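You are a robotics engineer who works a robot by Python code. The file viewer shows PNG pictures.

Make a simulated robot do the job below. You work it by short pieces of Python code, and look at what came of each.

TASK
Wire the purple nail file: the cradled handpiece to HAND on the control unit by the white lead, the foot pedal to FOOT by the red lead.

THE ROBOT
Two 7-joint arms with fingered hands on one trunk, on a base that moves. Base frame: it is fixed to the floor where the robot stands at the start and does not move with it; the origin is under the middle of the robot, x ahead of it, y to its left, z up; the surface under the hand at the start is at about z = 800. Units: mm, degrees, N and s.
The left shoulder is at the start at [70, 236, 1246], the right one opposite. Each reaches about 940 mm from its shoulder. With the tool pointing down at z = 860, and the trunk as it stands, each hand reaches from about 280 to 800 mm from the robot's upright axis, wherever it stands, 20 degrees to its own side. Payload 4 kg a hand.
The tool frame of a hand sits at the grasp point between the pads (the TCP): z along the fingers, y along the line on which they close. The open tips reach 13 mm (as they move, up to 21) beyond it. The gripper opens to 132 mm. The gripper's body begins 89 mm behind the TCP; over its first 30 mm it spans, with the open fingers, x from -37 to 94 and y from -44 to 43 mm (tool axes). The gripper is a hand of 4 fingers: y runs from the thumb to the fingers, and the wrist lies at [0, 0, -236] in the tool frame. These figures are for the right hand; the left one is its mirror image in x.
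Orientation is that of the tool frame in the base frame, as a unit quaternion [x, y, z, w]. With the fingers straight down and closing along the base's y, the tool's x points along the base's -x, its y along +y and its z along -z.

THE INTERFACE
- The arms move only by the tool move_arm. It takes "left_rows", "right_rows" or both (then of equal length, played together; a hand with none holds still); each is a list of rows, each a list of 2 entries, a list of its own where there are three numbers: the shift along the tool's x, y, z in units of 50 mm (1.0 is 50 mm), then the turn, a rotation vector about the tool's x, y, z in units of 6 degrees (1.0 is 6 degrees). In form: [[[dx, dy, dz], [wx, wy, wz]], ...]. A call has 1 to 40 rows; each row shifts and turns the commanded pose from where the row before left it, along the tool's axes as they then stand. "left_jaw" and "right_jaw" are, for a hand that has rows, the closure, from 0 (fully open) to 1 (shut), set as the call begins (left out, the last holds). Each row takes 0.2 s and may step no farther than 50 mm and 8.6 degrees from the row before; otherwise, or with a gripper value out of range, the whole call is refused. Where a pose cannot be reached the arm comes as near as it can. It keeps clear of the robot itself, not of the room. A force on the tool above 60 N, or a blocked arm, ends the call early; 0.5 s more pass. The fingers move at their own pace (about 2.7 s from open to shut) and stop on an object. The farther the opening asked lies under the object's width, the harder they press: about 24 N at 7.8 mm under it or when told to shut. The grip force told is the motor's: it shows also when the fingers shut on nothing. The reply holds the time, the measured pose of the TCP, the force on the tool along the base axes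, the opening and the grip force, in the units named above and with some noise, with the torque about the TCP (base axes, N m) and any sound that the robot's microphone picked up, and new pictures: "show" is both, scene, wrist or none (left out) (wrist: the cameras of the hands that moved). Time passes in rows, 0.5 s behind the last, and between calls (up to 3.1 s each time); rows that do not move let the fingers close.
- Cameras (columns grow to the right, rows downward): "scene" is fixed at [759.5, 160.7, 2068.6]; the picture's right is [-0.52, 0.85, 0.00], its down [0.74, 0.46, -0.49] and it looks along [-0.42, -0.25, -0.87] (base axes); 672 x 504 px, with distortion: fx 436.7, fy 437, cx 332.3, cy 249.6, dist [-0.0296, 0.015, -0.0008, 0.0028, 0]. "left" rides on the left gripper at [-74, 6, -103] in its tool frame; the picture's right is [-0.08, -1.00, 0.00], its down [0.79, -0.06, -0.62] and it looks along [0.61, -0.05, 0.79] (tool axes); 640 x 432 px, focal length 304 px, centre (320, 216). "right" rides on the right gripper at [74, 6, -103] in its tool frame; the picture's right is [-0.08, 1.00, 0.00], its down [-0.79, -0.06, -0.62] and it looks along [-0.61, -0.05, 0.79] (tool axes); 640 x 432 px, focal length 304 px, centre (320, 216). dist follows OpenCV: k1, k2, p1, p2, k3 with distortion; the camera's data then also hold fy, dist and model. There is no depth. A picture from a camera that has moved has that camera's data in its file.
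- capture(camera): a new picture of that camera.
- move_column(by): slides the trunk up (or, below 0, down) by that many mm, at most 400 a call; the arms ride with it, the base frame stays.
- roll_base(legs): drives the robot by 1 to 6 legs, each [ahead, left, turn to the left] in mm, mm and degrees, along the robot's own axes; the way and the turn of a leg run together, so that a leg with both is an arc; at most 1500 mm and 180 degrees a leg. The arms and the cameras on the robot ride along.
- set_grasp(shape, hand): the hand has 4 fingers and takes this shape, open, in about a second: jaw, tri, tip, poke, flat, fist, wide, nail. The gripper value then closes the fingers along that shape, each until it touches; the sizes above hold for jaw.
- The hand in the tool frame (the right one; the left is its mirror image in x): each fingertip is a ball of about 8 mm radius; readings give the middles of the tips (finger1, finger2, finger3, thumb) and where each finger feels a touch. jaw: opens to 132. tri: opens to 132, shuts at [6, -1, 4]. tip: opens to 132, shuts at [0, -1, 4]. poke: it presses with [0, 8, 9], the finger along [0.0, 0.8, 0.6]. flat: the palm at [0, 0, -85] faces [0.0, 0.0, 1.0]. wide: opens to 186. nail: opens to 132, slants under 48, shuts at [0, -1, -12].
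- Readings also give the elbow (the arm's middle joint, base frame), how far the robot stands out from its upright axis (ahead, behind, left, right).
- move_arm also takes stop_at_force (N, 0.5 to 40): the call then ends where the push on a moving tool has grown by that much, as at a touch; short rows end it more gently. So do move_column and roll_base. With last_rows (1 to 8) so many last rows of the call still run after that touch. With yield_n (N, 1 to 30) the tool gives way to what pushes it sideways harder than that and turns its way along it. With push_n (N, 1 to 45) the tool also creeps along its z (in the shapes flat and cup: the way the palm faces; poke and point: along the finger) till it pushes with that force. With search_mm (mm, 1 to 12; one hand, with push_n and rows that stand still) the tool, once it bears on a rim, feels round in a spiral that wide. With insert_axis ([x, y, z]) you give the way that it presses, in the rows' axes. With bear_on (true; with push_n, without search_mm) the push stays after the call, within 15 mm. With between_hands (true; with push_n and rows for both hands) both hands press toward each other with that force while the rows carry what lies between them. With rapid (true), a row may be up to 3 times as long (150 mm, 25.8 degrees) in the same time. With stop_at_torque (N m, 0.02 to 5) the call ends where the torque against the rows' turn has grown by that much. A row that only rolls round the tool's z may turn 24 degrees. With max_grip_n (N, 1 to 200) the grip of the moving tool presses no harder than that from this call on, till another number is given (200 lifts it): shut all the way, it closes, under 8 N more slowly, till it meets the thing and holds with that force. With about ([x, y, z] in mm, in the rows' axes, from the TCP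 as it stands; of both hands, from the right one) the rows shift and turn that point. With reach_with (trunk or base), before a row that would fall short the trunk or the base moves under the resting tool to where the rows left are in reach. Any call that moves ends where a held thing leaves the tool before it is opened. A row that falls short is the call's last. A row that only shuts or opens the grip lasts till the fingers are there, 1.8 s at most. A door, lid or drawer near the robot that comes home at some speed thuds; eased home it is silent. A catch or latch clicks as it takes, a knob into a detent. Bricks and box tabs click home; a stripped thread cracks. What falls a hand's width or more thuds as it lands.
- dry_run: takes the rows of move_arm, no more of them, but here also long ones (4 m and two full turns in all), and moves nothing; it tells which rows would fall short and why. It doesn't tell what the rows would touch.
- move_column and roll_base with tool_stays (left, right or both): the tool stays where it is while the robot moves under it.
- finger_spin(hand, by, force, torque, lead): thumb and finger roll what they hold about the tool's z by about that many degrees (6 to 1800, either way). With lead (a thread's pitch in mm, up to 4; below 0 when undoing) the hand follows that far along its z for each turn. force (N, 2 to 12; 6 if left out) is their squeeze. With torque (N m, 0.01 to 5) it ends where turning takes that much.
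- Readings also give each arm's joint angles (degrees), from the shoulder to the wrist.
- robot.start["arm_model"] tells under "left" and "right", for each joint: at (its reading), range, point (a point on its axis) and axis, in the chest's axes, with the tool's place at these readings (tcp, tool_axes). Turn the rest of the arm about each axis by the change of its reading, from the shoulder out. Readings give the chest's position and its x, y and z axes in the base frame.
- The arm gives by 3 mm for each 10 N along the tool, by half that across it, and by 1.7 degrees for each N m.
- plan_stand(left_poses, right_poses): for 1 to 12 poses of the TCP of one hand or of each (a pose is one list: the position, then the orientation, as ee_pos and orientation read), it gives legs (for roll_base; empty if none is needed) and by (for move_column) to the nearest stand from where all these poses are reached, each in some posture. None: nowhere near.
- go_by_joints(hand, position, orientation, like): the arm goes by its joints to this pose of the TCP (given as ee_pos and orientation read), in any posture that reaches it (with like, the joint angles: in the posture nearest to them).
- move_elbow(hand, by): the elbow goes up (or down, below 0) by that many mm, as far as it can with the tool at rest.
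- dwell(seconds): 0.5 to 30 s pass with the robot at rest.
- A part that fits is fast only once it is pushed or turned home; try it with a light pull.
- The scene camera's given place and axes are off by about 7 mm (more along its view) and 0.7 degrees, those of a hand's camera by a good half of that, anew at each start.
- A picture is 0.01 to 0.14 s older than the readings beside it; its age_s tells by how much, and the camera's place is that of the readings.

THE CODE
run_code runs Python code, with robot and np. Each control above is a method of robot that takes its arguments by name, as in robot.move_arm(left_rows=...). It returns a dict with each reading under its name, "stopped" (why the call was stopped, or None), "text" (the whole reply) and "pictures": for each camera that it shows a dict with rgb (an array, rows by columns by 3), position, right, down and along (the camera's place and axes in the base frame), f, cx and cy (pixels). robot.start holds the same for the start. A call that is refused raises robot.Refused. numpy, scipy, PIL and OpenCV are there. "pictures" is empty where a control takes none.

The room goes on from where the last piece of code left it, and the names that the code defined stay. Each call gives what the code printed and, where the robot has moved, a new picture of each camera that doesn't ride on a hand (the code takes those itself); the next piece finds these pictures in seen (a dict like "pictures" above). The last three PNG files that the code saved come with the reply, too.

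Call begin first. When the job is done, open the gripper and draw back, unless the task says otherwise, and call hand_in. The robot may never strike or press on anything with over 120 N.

Request:
begin()

```text
The code runs in /workdir/runs/start0.
t: 0.0
left_ee_pos: [586.9, 85.7, 1132.5]
left_orientation: [0.0, 1.0, 0.001, -0.001]
left_wrist_force: [-0.6, 0.0, 0.1]
left_torque: [-0.01, 0.0, -0.01]
left_opening: 131.8
left_gripper_force: 0.1
left_shape: jaw
left_fingertips: [[-22.9, 74.5, 5.3], [0.3, 74.3, 4.8], [23.4, 74.2, 4.9], [0.0, -75.7, 3.7]]
left_joint angles: [125.9, 11.2, -115.1, 75.3, -83.7, 38.0, -121.7]
left_elbow: [356.7, 275.3, 1438.0]
right_ee_pos: [477.0, -331.1, 1149.2]
right_orientation: [0.0, 1.0, 0.001, 0.0]
right_wrist_force: [-0.3, 0.5, 0.2]
right_torque: [-0.01, 0.02, 0.04]
right_opening: 132.0
right_gripper_force: 0.0
right_shape: jaw
right_fingertips: [[23.7, 73.7, 4.6], [-0.4, 74.9, 5.6], [-22.6, 74.3, 5.5], [0.1, -74.8, 4.0]]
right_joint angles: [-20.1, 142.0, 28.1, 109.6, -67.4, 43.3, 51.4]
right_elbow: [191.2, -435.9, 1502.0]
trunk travel left (down, up): [-725.0, 215.0]
robot x, y, heading: [2.8, -0.0, -0.1]
stands out: [688.0, 288.0, 355.0, 522.0]
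chest position: [4.4, 0.1, 1245.9]
chest axes: [[1.0, 0.0, -0.0035], [0.0, 1.0, 0.0009], [0.0035, -0.0009, 1.0]]
at 0 s; pictures: scene
```

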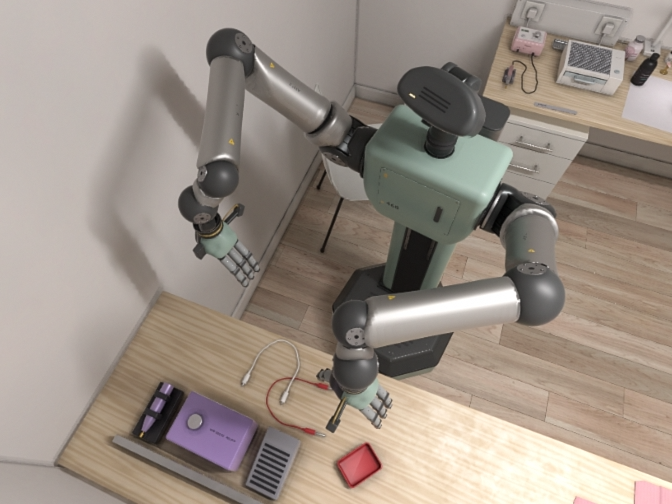

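```python
from PIL import Image
import json
def save(p,name,scale=1,crop=None):
    im=Image.fromarray(np.asarray(p['rgb']).astype('uint8'))
    if crop: im=im.crop(crop)
    if scale!=1: im=im.resize((int(im.width*scale),int(im.height*scale)),Image.LANCZOS)
    im.save(name)
print(robot.start.keys())
s=robot.start['pictures']['scene']
print({k:v for k,v in s.items() if k!='rgb'})
save(s,'s.png',4,(100,320,400,504))
L=robot.capture(camera='left');R=robot.capture(camera='right')
print(L['text'])
pl=L['pictures']['left'];pr=R['pictures']['right']
print({k:v for k,v in pl.items() if k!='rgb'})
save(pl,'l.png',2);save(pr,'r.png',2)
print(robot.start['arm_model'])
```

```text
dict_keys(['stopped', 'text', 't', 'left_ee_pos', 'left_orientation', 'left_wrist_force', 'left_torque', 'left_opening', 'left_gripper_force', 'left_shape', 'left_fingertips', 'left_joint angles', 'left_elbow', 'right_ee_pos', 'right_orientation', 'right_wrist_force', 'right_torque', 'right_opening', 'right_gripper_force', 'right_shape', 'right_fingertips', 'right_joint angles', 'right_elbow', 'trunk travel left (down, up)', 'robot x, y, heading', 'stands out', 'chest position', 'chest axes', 'pictures', 'arm_model'])
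{'position': array([ 759.5,  160.7, 2068.6]), 'right': array([-0.5216,  0.8532,  0.    ]), 'down': array([ 0.7447,  0.4553, -0.4879]), 'along': array([-0.4163, -0.2545, -0.8729]), 'f': 436.7, 'cx': 332.3, 'cy': 249.6, 'fy': 437.0, 'dist': array([-0.0296,  0.015 , -0.0008,  0.0028,  0.    ]), 'model': 'radial', 'age_s': 0.12}
taken
{'position': array([ 662.5,   90.1, 1237.2]), 'right': array([ 7.80e-02, -9.97e-01,  9.00e-04]), 'down': array([-0.7844, -0.0608,  0.6173]), 'along': array([-0.6153, -0.0489, -0.7868]), 'f': 304.0, 'cx': 320.0, 'cy': 216.0, 'age_s': 0.119}
{'left': {'at': [125.92, 11.24, -115.05, 75.29, -83.69, 38.0, -121.72], 'range': [[-66.0, 170.0], [-23.0, 147.0], [-147.0, 147.0], [2.0, 144.0], [-84.0, 84.0], [-115.0, 115.0], [-172.0, 172.0]], 'point': [[65.6, 163.4, 0.4], [65.6, 236.7, 0.3], [148.2, 257.0, 60.5], [353.1, 276.7, 193.7], [536.7, 62.8, 190.0], [578.2, 88.1, 128.4], [578.5, 88.1, 73.4]], 'axis': [[0.0, -1.0, 0.0009], [-0.5896, 0.0008, 0.8077], [-0.7922, -0.1955, -0.5781], [0.4674, 0.4146, -0.7808], [-0.6666, -0.4148, -0.6193], [-0.5257, 0.8506, -0.0039], [-0.0061, 0.0009, 1.0]], 'slides': [False, False, False, False, False, False, False], 'tcp': [579.6, 87.9, -108.0], 'tool_axes': [[-1.0, 0.0, -0.0061], [0.0, 1.0, -0.0009], [0.0061, -0.0009, -1.0]]}, 'right': {'at': [-20.09, 142.05, 28.08, 109.62, -67.37, 43.28, 51.35], 'range': [[-66.0, 170.0], [-23.0, 147.0], [-147.0, 147.0], [2.0, 144.0], [-84.0, 84.0], [-115.0, 115.0], [-172.0, 172.0]], 'point': [[65.6, -161.1, 0.7], [65.6, -234.3, 0.7], [93.5, -298.4, 78.1], [187.9, -436.1, 257.6], [425.3, -294.6, 202.0], [467.7, -328.3, 145.2], [468.0, -328.3, 90.2]], 'axis': [[0.0, -1.0, 0.0009], [-0.9404, 0.0003, 0.3402], [0.2682, -0.6143, 0.7421], [-0.258, 0.6963, 0.6697], [0.5643, -0.4541, 0.6895], [0.6246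, 0.781, 0.0032], [0.0062, -0.0009, -1.0]], 'slides': [False, False, False, False, False, False, False], 'tcp': [469.2, -328.5, -91.2], 'tool_axes': [[-1.0, 0.0001, -0.0062], [0.0001, 1.0, -0.0009], [0.0062, -0.0009, -1.0]]}}
at 0 s; pictures: s.png, l.png, r.png
```

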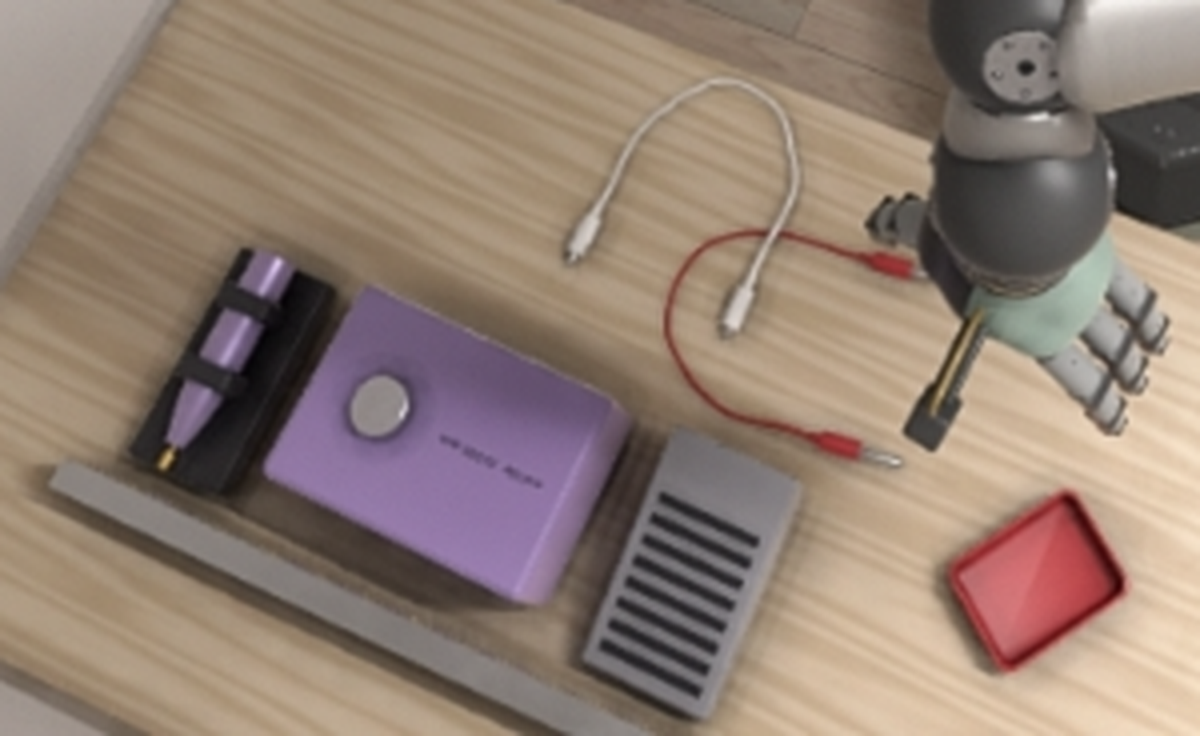

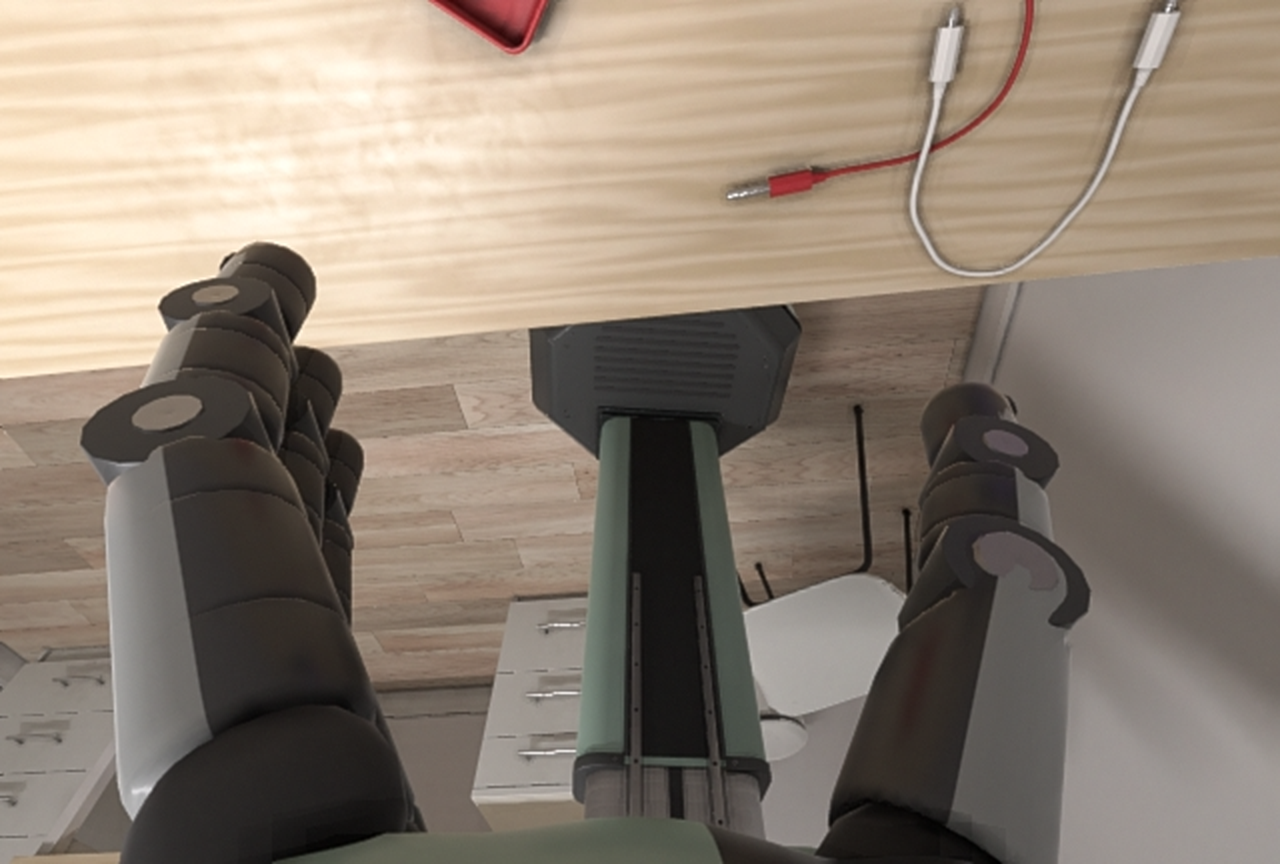

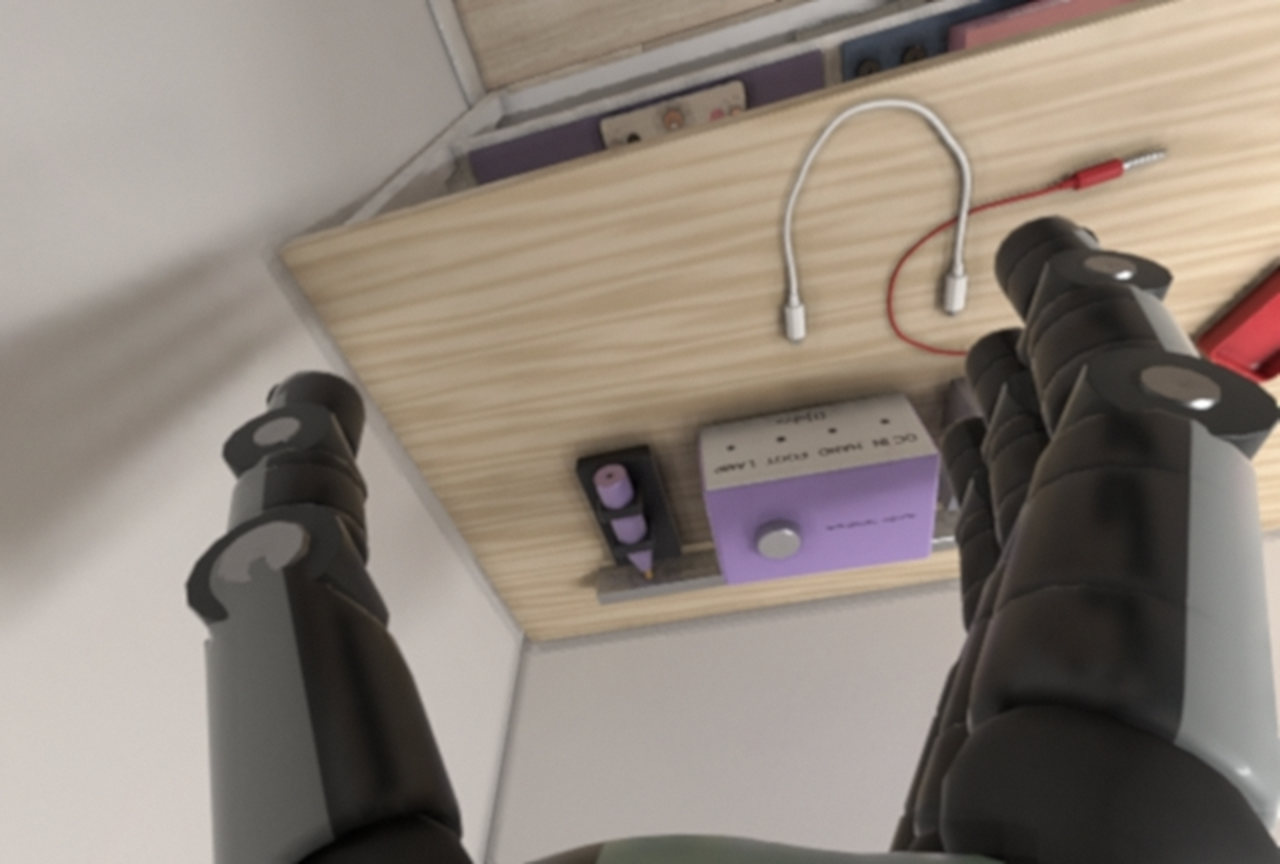

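```python
import cv2
from scipy.spatial.transform import Rotation as Rot
np.set_printoptions(precision=1,suppress=True,linewidth=150)
def ray(p,u,v):
    if 'dist' in p and p['dist'] is not None:
        K=np.array([[p['f'],0,p['cx']],[0,p.get('fy',p['f']),p['cy']],[0,0,1.]])
        x,y=cv2.undistortPoints(np.array([[[u,v]]],float),K,np.array(p['dist'],float))[0,0]
    else:
        x,y=(u-p['cx'])/p['f'],(v-p['cy'])/p['f']
    d=np.array(p['along'])+x*np.array(p['right'])+y*np.array(p['down'])
    return np.array(p['position'],float),d/np.linalg.norm(d)
def onz(p,u,v,z):
    o,d=ray(p,u,v); return o+d*(z-o[2])/d[2]
def proj(p,X):
    X=np.array(X,float)-p['position']
    c=np.array([X@p['right'],X@p['down'],X@p['along']])
    if 'dist' in p and p['dist'] is not None:
        K=np.array([[p['f'],0,p['cx']],[0,p.get('fy',p['f']),p['cy']],[0,0,1.]])
        return cv2.projectPoints(c[None],np.zeros(3),np.zeros(3),K,np.array(p['dist'],float))[0][0,0]
    return np.array([p['cx']+p['f']*c[0]/c[2],p['cy']+p['f']*c[1]/c[2]])
def tri(*obs):
    A=np.zeros((3,3));b=np.zeros(3);rs=[]
    for p,u,v in obs:
        o,d=ray(p,u,v);M=np.eye(3)-np.outer(d,d);A+=M;b+=M@o;rs.append((o,M))
    X=np.linalg.solve(A,b)
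    return X,[round(float(np.linalg.norm(M@(X-o))),1) for o,M in rs]
S=lambda u,v:(s,100+u/4,320+v/4)
print('white A',tri(S(583,237),(pl,1157/2,40/2),(pr,795/2,320/2)))
print('white B',tri(S(738,308),(pl,947/2,53/2),(pr,955/2,293/2)))
print('red near',tri(S(892,265),(pl,792/2,182/2),(pr,1098/2,173/2)))
print('knob',tri(S(379,406),(pr,778/2,540/2)))
print('unit corner',tri(S(366,288),(pr,708/2,490/2)))
print('unit corner',tri(S(620,405),(pr,938/2,453/2)))
print('handp',tri(S(272,258),(pr,610/2,475/2)))
for n,uv in dict(redfar=(838,446),redfartip=(900,463),ped1=(675,430),ped2=(800,487),ped3=(700,712),ped4=(585,660),tray=(1040,580),edge=(600,0),edge2=(1190,235)).items(): print(n,onz(*S(*uv),805))
save(pr,'r.png',5,(280,160,520,310))
```

```text
white A (array([ 646.9, -211.3,  805.5]), [13.2, 9.0, 5.6])
white B (array([630.8, -88.5, 806.7]), [12.8, 9.7, 4.1])
red near (array([548.3, -11.8, 804.5]), [12.1, 11.4, 1.9])
knob (array([ 813.4, -229. ,  886.6]), [7.3, 7.3])
unit corner (array([ 760.5, -289. ,  873.5]), [7.3, 7.3])
unit corner (array([ 733.3, -101. ,  872. ]), [9.0, 9.0])
handp (array([ 778.8, -376.3,  827.1]), [7.3, 7.3])
redfar [669.5  32.8 805. ]
redfartip [656.6  74.1 805. ]
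ped1 [719.1 -66.9 805. ]
ped2 [704.4  25.  805. ]
ped3 [848.5  43.6 805. ]
ped4 [863.3 -36.  805. ]
tray [669.4 189.6 805. ]
edge [ 497.7 -293.8  805. ]
edge2 [419.9 170.6 805. ]
at 0 s; pictures: r.png
```

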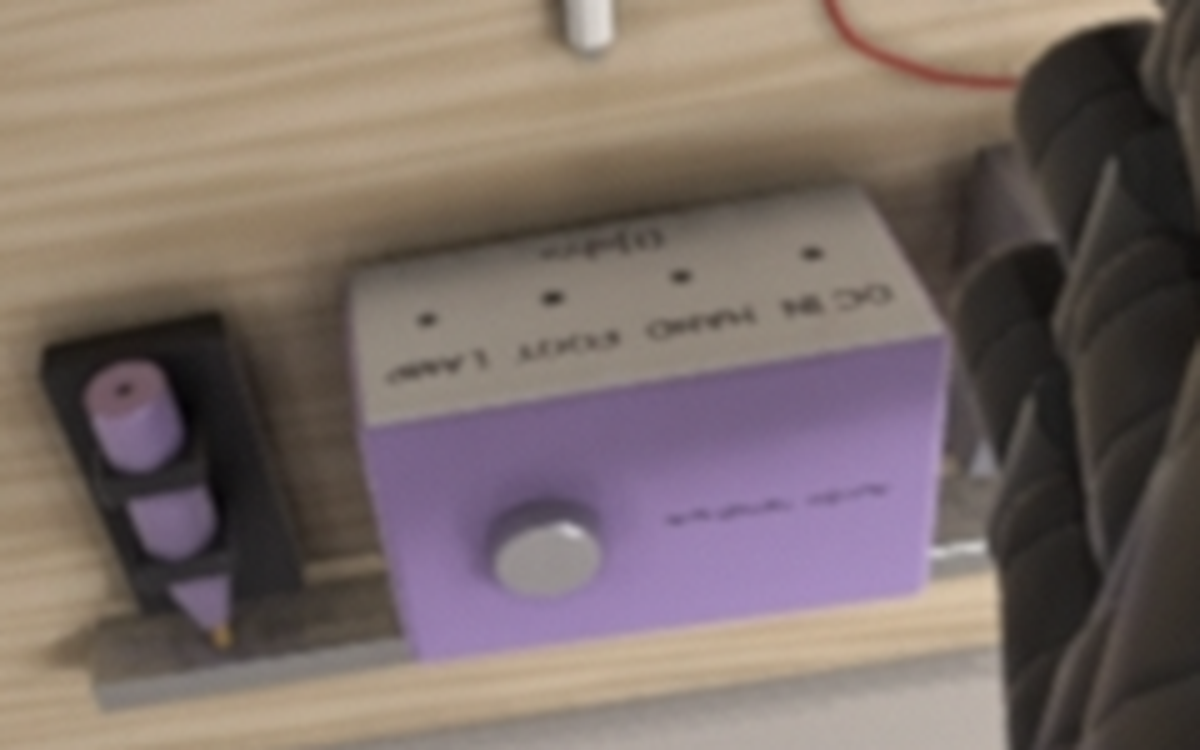

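```python
ST=dict(robot.start)
def upd(r):
    for k,v in r.items():
        if k not in('pictures','text'): ST[k]=v
    return r
def pose(h): return np.array(ST[h+'_ee_pos'],float),Rot.from_quat(ST[h+'_orientation'])
R0=Rot.from_quat([0,1,0,0])
def ori(yaw=0,tilt=0,roll=0):
    # yaw about base z; tilt>0: fingers lean to the heading (+x at yaw 0)
    return Rot.from_euler('z',yaw,degrees=True)*Rot.from_euler('y',-tilt,degrees=True)*Rot.from_euler('x',roll,degrees=True)*R0
def mkrows(p0,r0,p1,r1,step=30,astep=6,n=None):
    rv=(r0.inv()*r1).as_rotvec(); ang=np.degrees(np.linalg.norm(rv))
    if n is None: n=int(max(1,np.ceil(np.linalg.norm(p1-p0)/step),np.ceil(ang/astep)))
    rows=[];r=r0
    for i in range(n):
        d=r.inv().apply((p1-p0)/n)
        rows.append([list(map(float,d/50)),list(map(float,np.degrees(rv)/n/6))])
        r=r*Rot.from_rotvec(rv/n)
    return rows
Z=[[0,0,0],[0,0,0]]
def brief(h,r=None):
    p,q=pose(h)
    e=(q*R0.inv()).as_euler('ZYX',degrees=True)
    print(h,'t',ST['t'],'pos',p,'yaw,tilt,roll',np.array([e[0],-e[1],e[2]]),'F',ST[h+'_wrist_force'],'T',ST[h+'_torque'],'open',ST[h+'_opening'],'grip',ST[h+'_gripper_force'],'stopped',ST['stopped'])
def goto(h,p1=None,r1=None,step=30,astep=6,jaw=None,hold=0,quiet=False,**kw):
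    p0,r0=pose(h)
    p1=p0 if p1 is None else np.array(p1,float); r1=r0 if r1 is None else r1
    rows=mkrows(p0,r0,p1,r1,step,astep)+[Z]*hold
    while rows:
        a={h+'_rows':rows[:40]}; rows=rows[40:]
        if jaw is not None: a[h+'_jaw']=jaw
        r=upd(robot.move_arm(**a,**kw))
        if r['stopped']: break
    if not quiet: brief(h)
    return r
def dry(h,p1,r1):
    p0,r0=pose(h)
    return robot.dry_run(**{h+'_rows':mkrows(p0,r0,np.array(p1,float),r1,45,8)})['text']
def cap(c): return robot.capture(camera=c)['pictures'][c]
print(onz(s,160,292,800),onz(s,55,462,800))
r=upd(robot.set_grasp(shape='nail',hand='right'));print(r['text'])
print(dry('right',[640,-230,960],ori(8,10)))
print(dry('right',[755,-380,835],ori(8,0)))
print(dry('right',[720,-175,835],ori(8,0)))
print(dry('right',[548,-12,805],ori(90,0)))
print(dry('right',[669,33,805],ori(90,0)))
```

```text
[ 572.2 -596.3  800. ] [1090.3 -501.8  800. ]
t: 0.9
left_ee_pos: [586.6, 85.8, 1132.8]
left_orientation: [0.0, 1.0, 0.001, -0.001]
left_wrist_force: [1.2, 0.4, -1.2]
left_torque: [0.03, 0.01, 0.0]
left_opening: 131.8
left_gripper_force: 0.1
left_shape: jaw
left_fingertips: [[-22.9, 74.5, 5.3], [0.3, 74.3, 4.8], [23.4, 74.2, 4.9], [0.0, -75.7, 3.7]]
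left_joint angles: [126.0, 11.2, -115.1, 75.3, -83.8, 38.1, -121.8]
left_elbow: [356.7, 275.3, 1438.0]
right_ee_pos: [477.4, -331.2, 1149.0]
right_orientation: [0.0, 1.0, 0.001, -0.001]
right_wrist_force: [-0.9, 0.4, -0.1]
right_torque: [-0.01, -0.02, 0.0]
right_opening: 132.1
right_gripper_force: 0.1
right_shape: nail
right_fingertips: [[23.9, 98.9, -8.0], [-0.4, 74.9, 5.6], [-23.3, 99.2, -9.6], [-0.4, -75.7, 3.6]]
right_joint angles: [-20.2, 142.1, 28.1, 109.5, -67.4, 43.4, 51.3]
right_elbow: [194.8, -436.1, 1502.1]
trunk travel left (down, up): [-725.0, 215.0]
robot x, y, heading: [2.8, -0.0, -0.1]
stands out: [688.0, 288.0, 355.0, 522.0]
chest position: [4.4, 0.1, 1245.9]
chest axes: [[1.0, 0.0, -0.0036], [0.0, 1.0, 0.0009], [0.0036, -0.0009, 1.0]]
right hand would fall short: row 6 (row 6: joint 1, 2 at its end (1 is at the shoulder); short by 11.0 mm and 0.0 degrees; another posture of the arm reaches the last pose; with reach_with the robot looks for a place from which the rows are in reach)
right fingertips at the last pose, as now bent (base frame): [[601.0, -134.0, 967.0], [630.0, -155.0, 957.0], [646.0, -128.0, 975.0], [650.0, -304.0, 958.0]]
right hand would fall short: row 6, 7, 8, 9, 10 (row 6: joint 1, 2 at its end (1 is at the shoulder); short by 8.0 mm and 0.0 degrees; the last pose is in reach with the trunk moved by -50.0 mm; with reach_with the robot looks for a place from which the rows are in reach)
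right fingertips at the last pose, as now bent (base frame): [[718.0, -284.0, 846.0], [744.0, -306.0, 833.0], [763.0, -278.0, 847.0], [765.0, -454.0, 834.0]]
right hand would fall short: row 6, 7, 8, 9, 10 (row 6: joint 1, 2 at its end (1 is at the shoulder); short by 41.0 mm and 1.0 degrees; another posture of the arm reaches the last pose; with reach_with the robot looks for a place from which the rows are in reach)
right fingertips at the last pose, as now bent (base frame): [[683.0, -79.0, 846.0], [709.0, -101.0, 832.0], [728.0, -73.0, 846.0], [730.0, -249.0, 833.0]]
right hand would fall short: row 7, 8, 9, 10, 11, 12 (row 7: joint 1, 2 at its end (1 is at the shoulder); short by 37.0 mm and 7.0 degrees; another posture of the arm reaches the last pose; with reach_with the robot looks for a place from which the rows are in reach)
right fingertips at the last pose, as now bent (base frame): [[448.0, -34.0, 815.0], [473.0, -11.0, 801.0], [448.0, 12.0, 815.0], [623.0, -11.0, 803.0]]
right hand would fall short: row 5, 6, 7, 8, 9, 10, 11, 12 (row 5: joint 1, 2 at its end (1 is at the shoulder); short by 17.0 mm and 3.0 degrees; another posture of the arm reaches the last pose; with reach_with the robot looks for a place from which the rows are in reach)
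right fingertips at the last pose, as now bent (base frame): [[569.0, 11.0, 815.0], [594.0, 34.0, 801.0], [569.0, 57.0, 815.0], [744.0, 34.0, 803.0]]
at 1 s; pictures: scene
```

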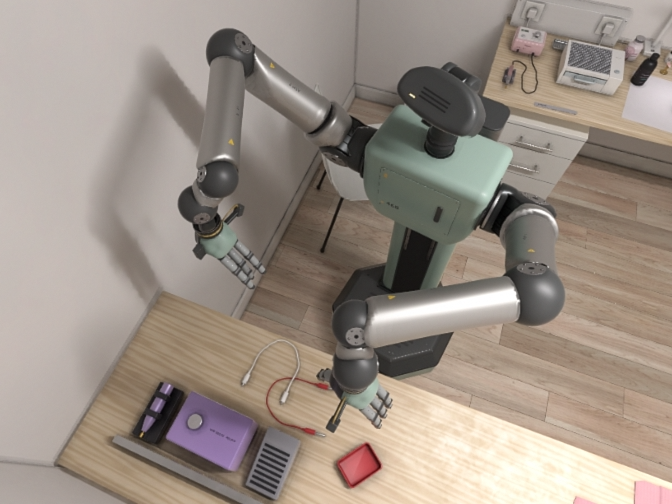

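```python
from scipy.optimize import least_squares
AM=robot.start['arm_model']
def fk(h,q,chest=None):
    m=AM[h];R=np.eye(3);t=np.zeros(3);pts=[]
    for i in range(7):
        a=np.array(m['axis'][i]);a=a/np.linalg.norm(a);c=np.array(m['point'][i])
        pts.append(R@c+t)
        Ri=Rot.from_rotvec(a*np.radians(q[i]-m['at'][i])).as_matrix()
        t=t+R@(c-Ri@c);R=R@Ri
    p=R@np.array(m['tcp'])+t;Rt=R@np.array(m['tool_axes']).T
    C=np.array(ST['chest axes']).T;c0=np.array(ST['chest position']) if chest is None else np.array(chest)
    return C@p+c0,Rot.from_matrix(C@Rt),np.array([C@x+c0 for x in pts])
def ik(h,p,r,q0,chest=None,w=0.02):
    rg=np.array(AM[h]['range']);mid=rg.mean(1);hw=(rg[:,1]-rg[:,0])/2
    def f(q):
        a,b,_=fk(h,q,chest)
        return np.r_[a-p,np.degrees((b*r.inv()).as_rotvec())*3,w*20*((q-mid)/hw)**3]
    o=least_squares(f,np.clip(q0,rg[:,0]+1,rg[:,1]-1),bounds=(rg[:,0],rg[:,1]))
    return o.x,np.linalg.norm(o.fun[:6]),np.min(np.minimum(o.x-rg[:,0],rg[:,1]-o.x)),fk(h,o.x,chest)[2][3]
print(fk('right',ST['right_joint angles'])[0],ST['right_ee_pos'])
rng=np.random.default_rng(0)
def sols(h,p,r,chest=None,n=14):
    rg=np.array(AM[h]['range']);out=[]
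    for k in range(n):
        q,e,m,el=ik(h,np.array(p,float),r,rng.uniform(rg[:,0],rg[:,1]),chest)
        if e<2 and not any(np.abs(q-o[0]).max()<8 for o in out): out.append((q,e,m,el))
    for o in out: print('  ',o[0],'margin %.0f'%o[2],'elbow',o[3])
    return out
for ch in ([4,0,1246],[80,0,1246]):
  for p,r in (([647,-211,805],ori(0)),([755,-380,835],ori(8)),([548,-12,805],ori(90)),([669,33,805],ori(90))):
    print(ch,p);sols('right',p,r,ch)
```

```text
[ 473.4 -328.2 1152.6] [477.4, -331.2, 1149.0]
[4, 0, 1246] [647, -211, 805]
   [  34.7   -0.9   -3.6   70.4    5.  -105.1  -91.4] margin 10 elbow [ 293.  -226.9  978.4]
   [  88.5   19.5 -116.8   57.6  -65.7   13.    41.2] margin 18 elbow [ 406.1 -323.6 1223. ]
   [ 96.  -20.6 135.5  62.7  52.1  23.6 132. ] margin 2 elbow [ 403.2 -132.9 1258.6]
[4, 0, 1246] [755, -380, 835]
[4, 0, 1246] [548, -12, 805]
   [  90.8    4.8 -116.8   75.7  -64.1    7.1  -17.6] margin 20 elbow [ 418.4 -235.4 1236.7]
   [  33.    -3.5  -44.6   78.1   55.  -115.   168.5] margin 0 elbow [ 276.6 -190.9  968.8]
   [  23.   -13.6  -16.2   83.8  -16.4 -110.5 -144.3] margin 4 elbow [ 228.7 -144.   949.2]
[4, 0, 1246] [669, 33, 805]
[80, 0, 1246] [647, -211, 805]
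   [  91.    30.5 -116.2   83.   -64.5    3.9   53.1] margin 19 elbow [ 459.4 -386.5 1237.7]
[80, 0, 1246] [755, -380, 835]
   [  49.    10.6   19.8   49.   -44.5 -101.7  -75. ] margin 13 elbow [ 421.3 -308.5 1045.8]
   [ 91.2   3.2 130.7  39.2  62.4  31.3 122.2] margin 16 elbow [ 491.6 -277.5 1233.1]
   [  89.1   23.5 -125.    35.3  -67.    27.6    9.8] margin 17 elbow [ 474.2 -349.3 1223.2]
[80, 0, 1246] [548, -12, 805]
   [  92.6    8.4 -117.5   94.2  -62.8    0.7   -4.7] margin 21 elbow [ 493.7 -257.6 1247.5]
   [  12.6   -8.8  -25.7   99.7   -5.4 -114.9 -148.1] margin 0 elbow [ 247.4 -167.8  919.3]
[80, 0, 1246] [669, 33, 805]
   [  87.6   -7.2 -117.2   52.8  -66.7   13.9  -26.6] margin 16 elbow [ 486.  -163.2 1217.8]
   [  41.   -16.6  -37.6   55.6   60.8 -105.2  158.8] margin 6 elbow [ 379.1 -116.9 1015.2]
at 1 s; pictures: none, as the robot has not moved
```

```python
def wall(P): return P[1]-(-596+(P[0]-572)*0.182)
q0=np.array(ST['right_joint angles'])
for p,r in (([520,-260,1050],ori(8,0)),([560,-230,1000],ori(8,0))):
    q,e,m,el=ik('right',np.array(p,float),r,np.array([91,30,-116,83,-64,4,53.]));print(q,e,m,el)
    for t in np.linspace(0,1,11):
        a,b,pts=fk('right',q0+(q-q0)*t);print('  ',a,pts[3],round(wall(pts[3])),round(wall(pts[5])),round(wall(a)))
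print(onz(s,355,85,0),onz(s,240,310,0),onz(s,290,205,0))
```

```text
[ 132.1   39.2 -130.   105.5  -71.2   27.3   51.5] 0.0005936172504757082 12.762503019127891 [ 294.7 -435.3 1421.7]
   [ 473.4 -328.2 1152.6] [ 193.8 -436.  1502.4] 229 286 286
   [ 452.6 -417.  1165.8] [ 121.1 -488.7 1479.2] 189 183 201
   [ 427.7 -466.4 1143.8] [  68.8 -531.4 1428.8] 156 111 156
   [ 417.9 -471.2 1100.5] [  46.8 -561.8 1363.7] 130 74 153
   [ 427.5 -435.8 1056.2] [  58.  -578.7 1299.4] 111 73 186
   [ 447.7 -373.  1025.4] [  98.  -581.9 1251.1] 100 104 246
   [ 466.4 -301.1 1011.1] [ 156.  -571.9 1229.9] 100 157 314
   [ 477.4 -240.1 1007.3] [ 217.7 -550.2 1240.9] 110 222 373
   [ 484.8 -207.3 1008.6] [ 268.5 -518.8 1282.3] 132 282 405
   [ 497.8 -213.4 1018.1] [ 296.6 -479.8 1346.4] 166 326 396
   [ 520. -260. 1050.] [ 294.7 -435.3 1421.7] 211 345 345
[ 121.7   33.  -127.3   96.6  -68.4   23.8   51.5] 0.0005862063543097554 15.642713616652742 [ 339.7 -402.5 1390. ]
   [ 473.4 -328.2 1152.6] [ 193.8 -436.  1502.4] 229 286 286
   [ 457.7 -418.9 1161.8] [ 125.  -491.2 1475.5] 186 178 198
   [ 436.5 -471.5 1135. ] [  76.4 -535.1 1422.6] 151 101 149
   [ 429.  -479.  1085.3] [  57.3 -565.3 1355.3] 124 62 143
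   [ 440.5 -444.  1033.3] [  70.9 -580.4 1288.7] 107 61 176
   [ 463.  -378.4  994.4] [ 112.9 -580.3 1237.3] 99 94 237
   [ 484.5 -300.8  973. ] [ 173.5 -565.6 1212.2] 103 153 311
   [ 498.5 -232.2  964.2] [ 239.  -538.1 1218.7] 118 223 377
   [ 509.2 -191.2  961.8] [ 295.6 -500.1 1255.6] 146 290 416
   [ 527.3 -189.8  968.7] [ 331.6 -454.1 1316.2] 186 342 414
   [ 560. -230. 1000.] [ 339.7 -402.5 1390. ] 236 368 368
[-1417.1  -987.8     0. ] [ 314.6 -658.3    0. ] [-350.8 -803.8    0. ]
at 1 s; pictures: none, as the robot has not moved
```

```python
r=upd(robot.roll_base(legs=[[0,180,0]]));print(r['stopped'],ST['robot x, y, heading'])
print(dry('left',[480,560,1130],ori(0)))
sols('left',[480,560,1100],ori(90));sols('left',[480,560,1100],ori(0))
```

```text
None [-5.5, 177.1, 0.3]
every row is in reach
left fingertips at the last pose, as now bent (base frame): [[500.0, 634.0, 1126.0], [477.0, 634.0, 1126.0], [454.0, 634.0, 1126.0], [477.0, 484.0, 1127.0]]
   [-23.8 137.1  22.4 107.9 -65.4  36.6 -44.8] margin 10 elbow [ 200.1  641.2 1474.3]
   [ 147.6   51.5 -141.   105.7  -80.6   30.3  -49.1] margin 3 elbow [ 212.3  673.2 1428. ]
   [142.6 -16.3 129.6 109.4  53.1  40.4   1.1] margin 7 elbow [ 292.1  339.4 1503.8]
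   [ -23.3  137.9   21.3  108.   -64.2   37.  -134.4] margin 9 elbow [ 199.4  638.1 1477.6]
   [142.4 -16.5 129.3 109.3  53.5  40.3 -88.8] margin 7 elbow [ 292.8  338.8 1503. ]
   [ 148.1   51.1 -141.9  105.8  -79.9   30.6 -138.9] margin 4 elbow [ 211.6  671.9 1430.3]
at 3 s; pictures: scene
```

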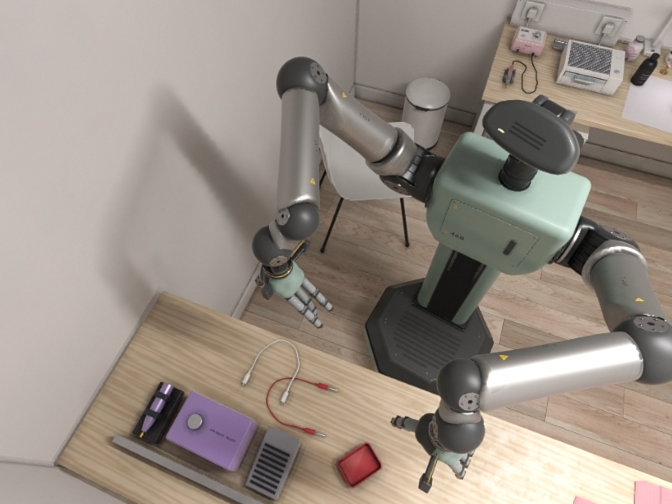

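```python
goto('left',[560,520,1080],ori(90),step=25,astep=5);print(ST['left_joint angles'])
r=upd(robot.go_by_joints(hand='right',position=[540,-80,1060],orientation=list(ori(8).as_quat()),like=[125,35,-128,100,-70,25,51]));brief('right');print(ST['right_joint angles'],ST['right_elbow'],ST['chest position'])
print(r['text'][:300])
```

```text
left t 7.5 pos [ 557.7  520.3 1079.5] yaw,tilt,roll [90.1  0.2  0.3] F [-0.3, -1.0, 0.0] T [-0.03, 0.0, 0.02] open 131.8 grip 0.0 stopped None
[133.3, 41.3, -133.0, 91.1, -78.4, 30.7, -49.5]
right t 14.2 pos [ 540.   -80.  1060.2] yaw,tilt,roll [ 8.1  0.1 -0. ] F [0.4, 0.2, 0.2] T [-0.01, 0.03, -0.04] open 132.0 grip 0.1 stopped None
[130.2, 38.2, -126.8, 101.4, -74.3, 27.9, 49.2] [302.6, -252.5, 1419.1] [4.7, 175.1, 1244.8]
t: 14.2
left_ee_pos: [558.0, 520.7, 1079.8]
left_orientation: [0.708, -0.707, -0.002, 0.001]
left_wrist_force: [-0.2, -0.2, 0.5]
left_torque: [-0.03, 0.01, 0.03]
left_opening: 131.8
left_gripper_force: 0.0
left_shape: jaw
left_fingertips: [[-22.9, 74.5, 5.3], [0.3, 74.3, 4.8], [23.4, 74.2, 4.9], [0.
at 14 s; pictures: scene
```

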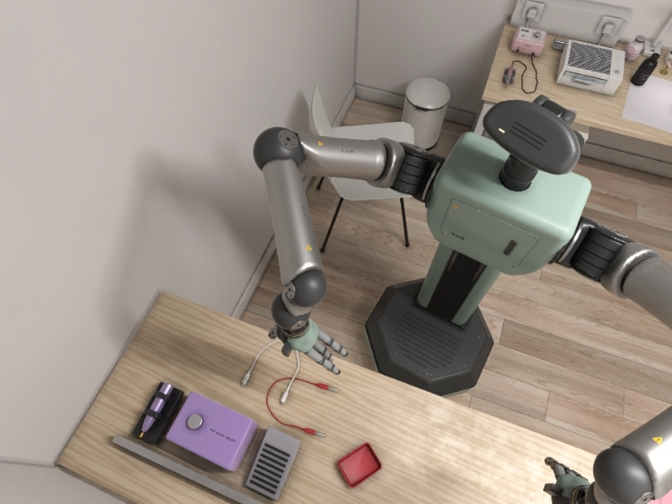

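```python
r=upd(robot.roll_base(legs=[[0,-180,0],[90,0,0]]));print(r['stopped'],ST['robot x, y, heading']);brief('right');brief('left')
P={}
P['a']=cap('right');save(P['a'],'r.png',2)
```

```text
None [90.4, -8.4, 0.6]
right t 17.1 pos [ 630.2 -262.8 1059.7] yaw,tilt,roll [8.4 0.1 0.1] F [0.0, -1.1, 0.3] T [-0.02, -0.04, 0.01] open 132.0 grip 0.1 stopped None
left t 17.1 pos [ 645.5  336.5 1080.1] yaw,tilt,roll [90.2  0.1  0.1] F [-0.1, 0.3, 0.4] T [0.03, 0.04, 0.0] open 131.8 grip 0.1 stopped None
at 17 s; pictures: scene, r.png
```

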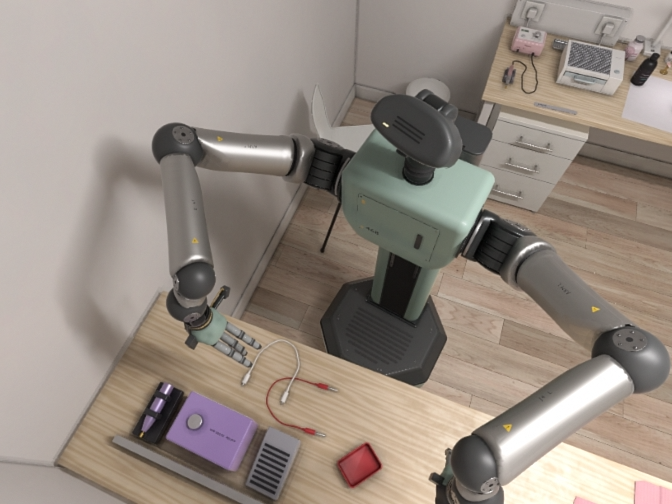

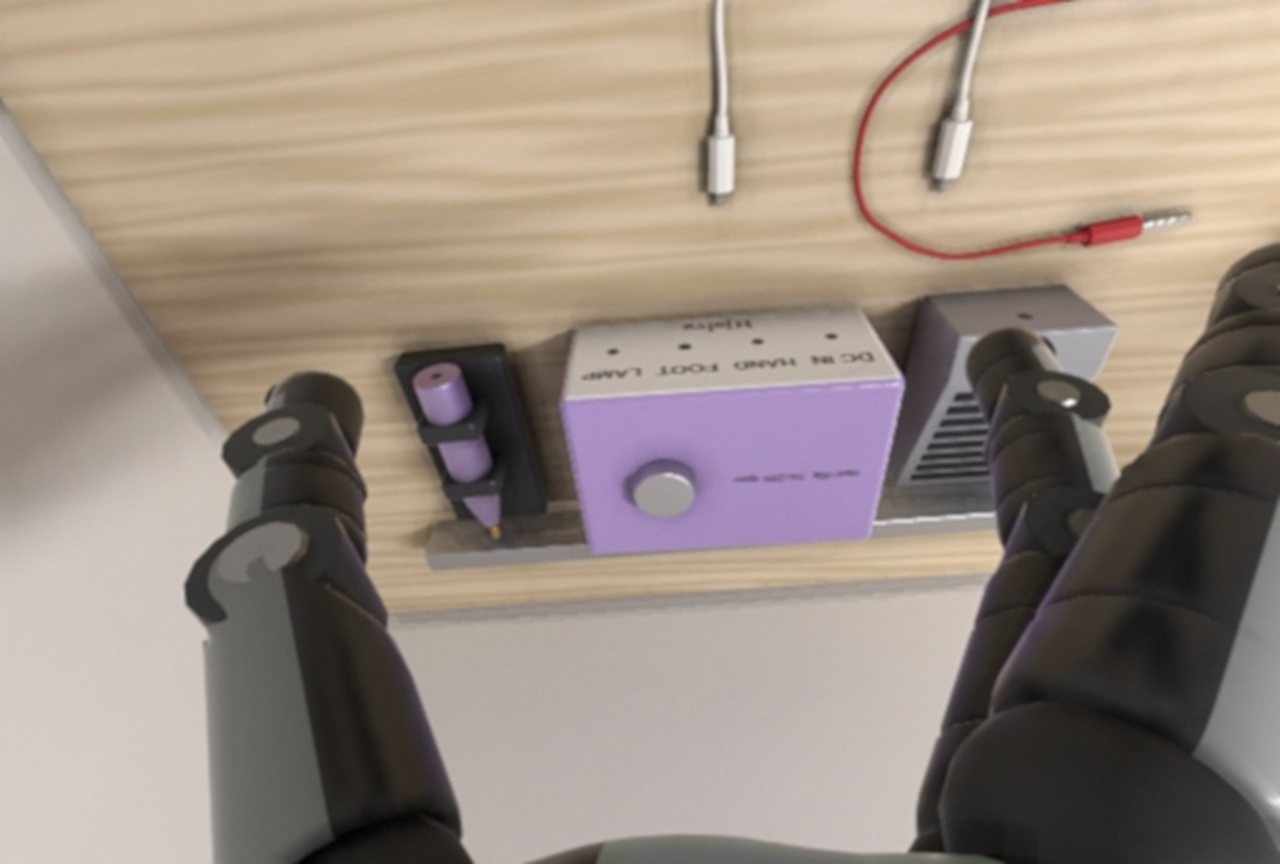

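```python
def shot(name,h='right'):
    p=cap(h);p=dict(p);p['tcp']=pose(h);P[name]=p;return p
P['a']=dict(P['a'],tcp=pose('right'))
goto('right',[650,-205,900],ori(8,25),step=25,hold=2);shot('b');print(ST['right_joint angles'],ST['right_elbow'],ST['chest position'])
goto('right',[690,-370,900],ori(8,25),step=25,hold=2);shot('c');print(ST['right_joint angles'],ST['right_elbow'],ST['chest position'])
goto('right',[630,-50,900],ori(8,25),step=25,hold=2);shot('d');print(ST['right_joint angles'],ST['right_elbow'],ST['chest position'])
for n in 'bcd': save(P[n],n+'.png',2)
```

```text
right t 19.7 pos [ 652.5 -204.7  900.4] yaw,tilt,roll [ 7.9 25.  -0.1] F [-0.1, 0.4, 0.5] T [0.0, 0.0, -0.01] open 132.0 grip 0.0 stopped None
[108.5, 42.7, -125.8, 117.4, -51.9, -20.7, 61.6] [428.5, -458.5, 1316.4] [94.1, -9.3, 1248.2]
right t 22.5 pos [ 689.8 -370.1  897.6] yaw,tilt,roll [ 7.9 24.9  0. ] F [0.1, -0.2, -1.0] T [0.03, 0.01, -0.03] open 132.0 grip 0.0 stopped None
[104.8, 64.1, -121.2, 104.9, -49.6, -11.5, 30.0] [338.8, -547.1, 1277.2] [93.8, -9.7, 1248.0]
right t 26.9 pos [630.  -50.8 904. ] yaw,tilt,roll [ 7.9 24.9  0. ] F [-0.4, 0.4, 0.6] T [0.05, -0.03, 0.0] open 132.0 grip 0.1 stopped None
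[100.5, 19.6, -112.3, 112.4, -66.2, -22.8, 83.4] [495.4, -332.9, 1298.5] [94.3, -9.2, 1246.9]
at 27 s; pictures: scene, b.png, c.png, d.png
```

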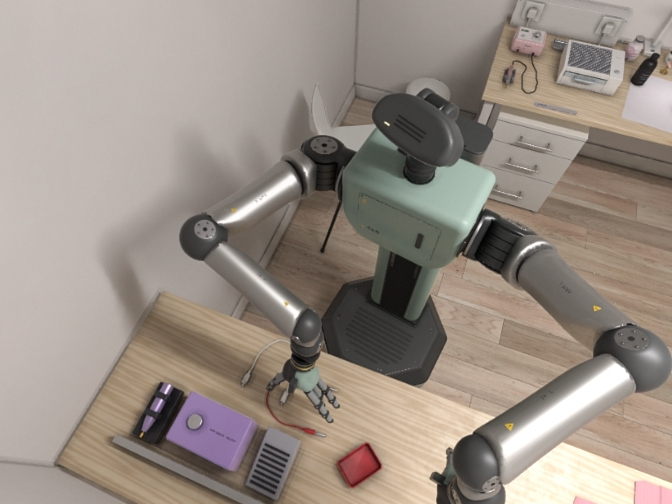

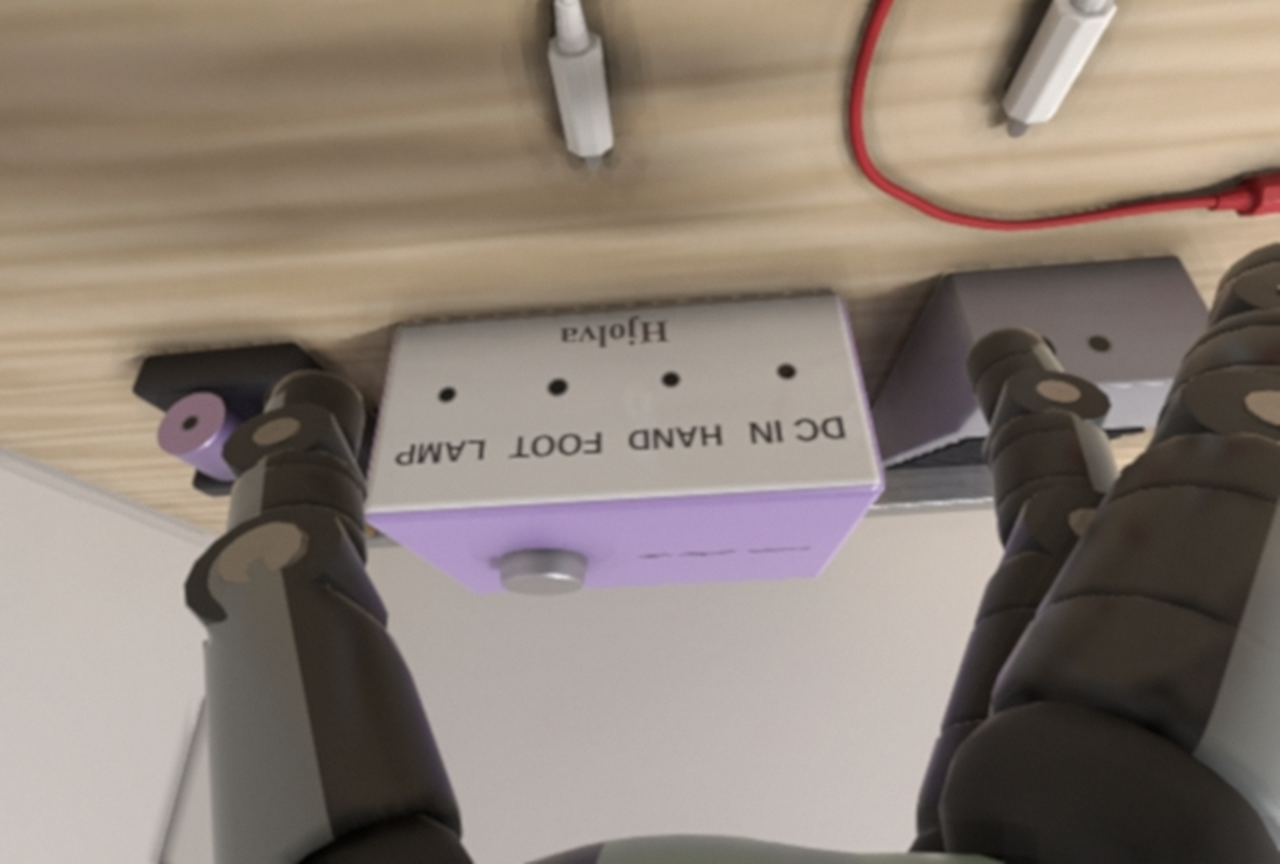

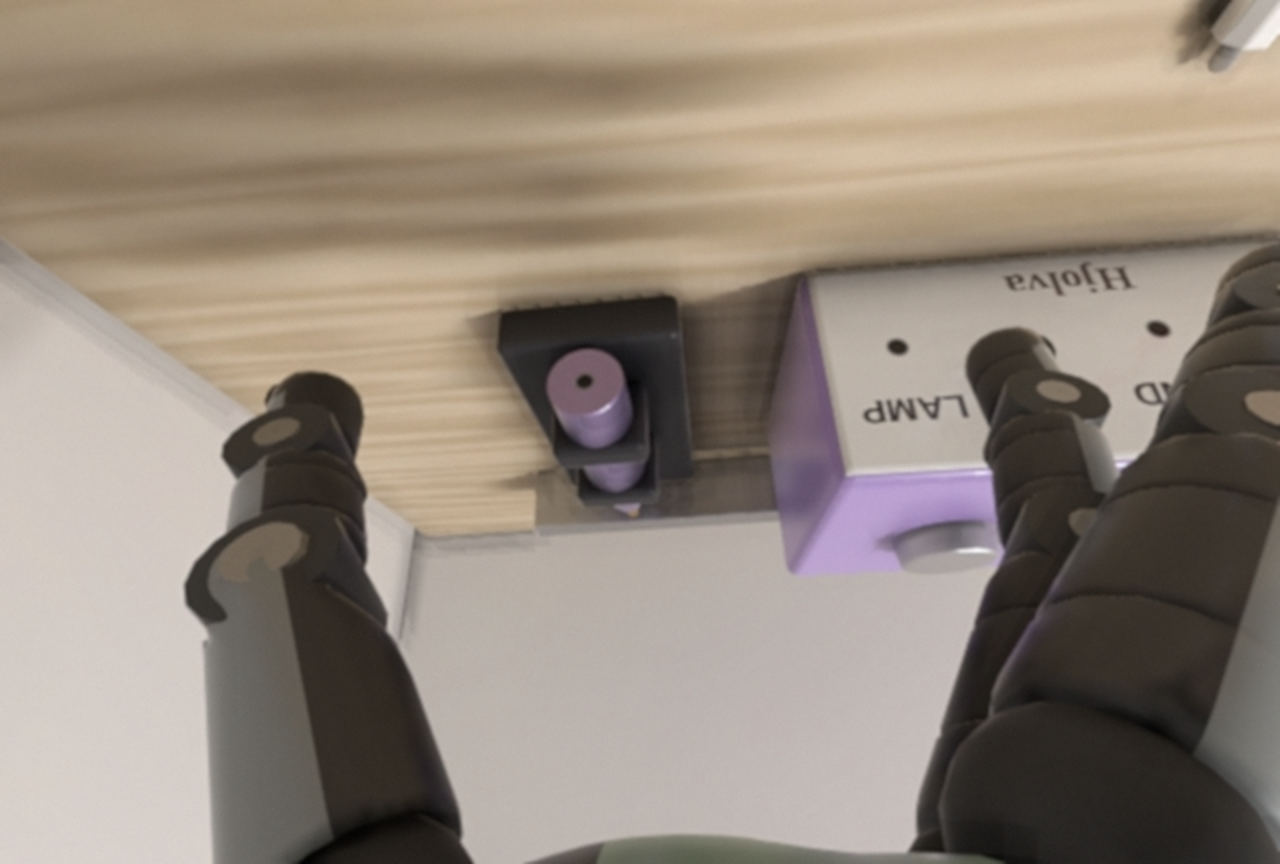

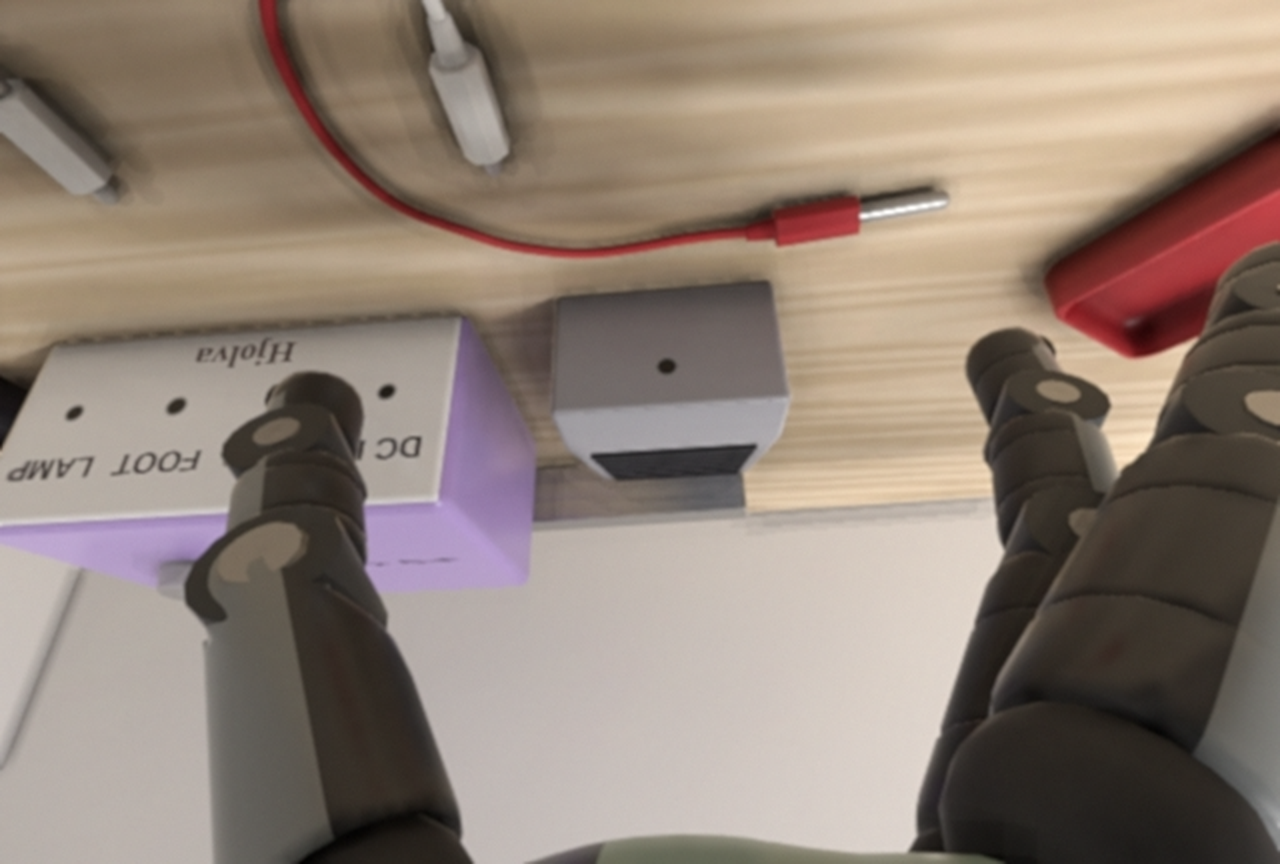

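```python
views={'e':([660,-130,920],ori(-20,10)),'f':([690,-230,930],ori(45,5)),'g':([680,-170,930],ori(8,-10)),'h':([640,-190,900],ori(8,0)),'i':([700,-290,930],ori(20,5))}
for n,(p,r) in views.items():
    goto('right',p,r,step=25,astep=5,hold=3);shot(n);print(ST['right_joint angles'],ST['right_elbow'])
def sheet(names,fn,scale=1):
    ims=[Image.fromarray(P[n]['rgb']) for n in names];W,H=ims[0].size
    o=Image.new('RGB',(W*2,H*((len(ims)+1)//2)))
    for i,m in enumerate(ims): o.paste(m,(W*(i%2),H*(i//2)))
    o.save(fn)
sheet('efghi','sh.png')
```

```text
right t 29.1 pos [ 657.4 -131.8  919.6] yaw,tilt,roll [-19.7  10.1   0.2] F [-0.2, -0.2, 0.0] T [0.01, 0.02, -0.01] open 132.0 grip 0.1 stopped None
[104.3, 24.2, -113.1, 99.1, -71.5, -0.1, 94.1] [486.4, -358.4, 1312.9]
right t 33.1 pos [ 691.6 -229.2  930. ] yaw,tilt,roll [44.7  5.   0.1] F [0.2, -0.2, 0.9] T [0.03, 0.02, 0.02] open 132.0 grip 0.1 stopped None
[111.2, 33.7, -125.5, 90.7, -61.2, 16.1, 12.5] [452.1, -411.5, 1339.2]
right t 35.5 pos [ 678.8 -168.1  929.3] yaw,tilt,roll [ 8.2 -9.9 -0.2] F [-0.4, -0.2, 0.1] T [0.01, 0.04, 0.0] open 132.0 grip 0.0 stopped None
[106.6, 16.2, -124.2, 73.3, -73.5, 30.4, 46.2] [492.8, -314.5, 1329.4]
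right t 36.7 pos [ 640.2 -192.   898.4] yaw,tilt,roll [ 7.9 -0.5  0. ] F [-0.6, -0.2, -0.5] T [-0.04, 0.0, 0.0] open 132.0 grip 0.1 stopped None
[106.3, 30.7, -120.9, 96.9, -66.2, 11.4, 57.3] [467.8, -396.7, 1319.6]
right t 38.4 pos [ 699.2 -288.1  930.3] yaw,tilt,roll [19.8  5.5 -0.3] F [-0.5, 0.6, 0.2] T [0.06, 0.02, -0.01] open 132.0 grip 0.0 stopped None
[110.2, 39.9, -124.0, 89.4, -64.4, 12.6, 29.6] [436.7, -443.8, 1330.9]
at 38 s; pictures: scene, sh.png
```

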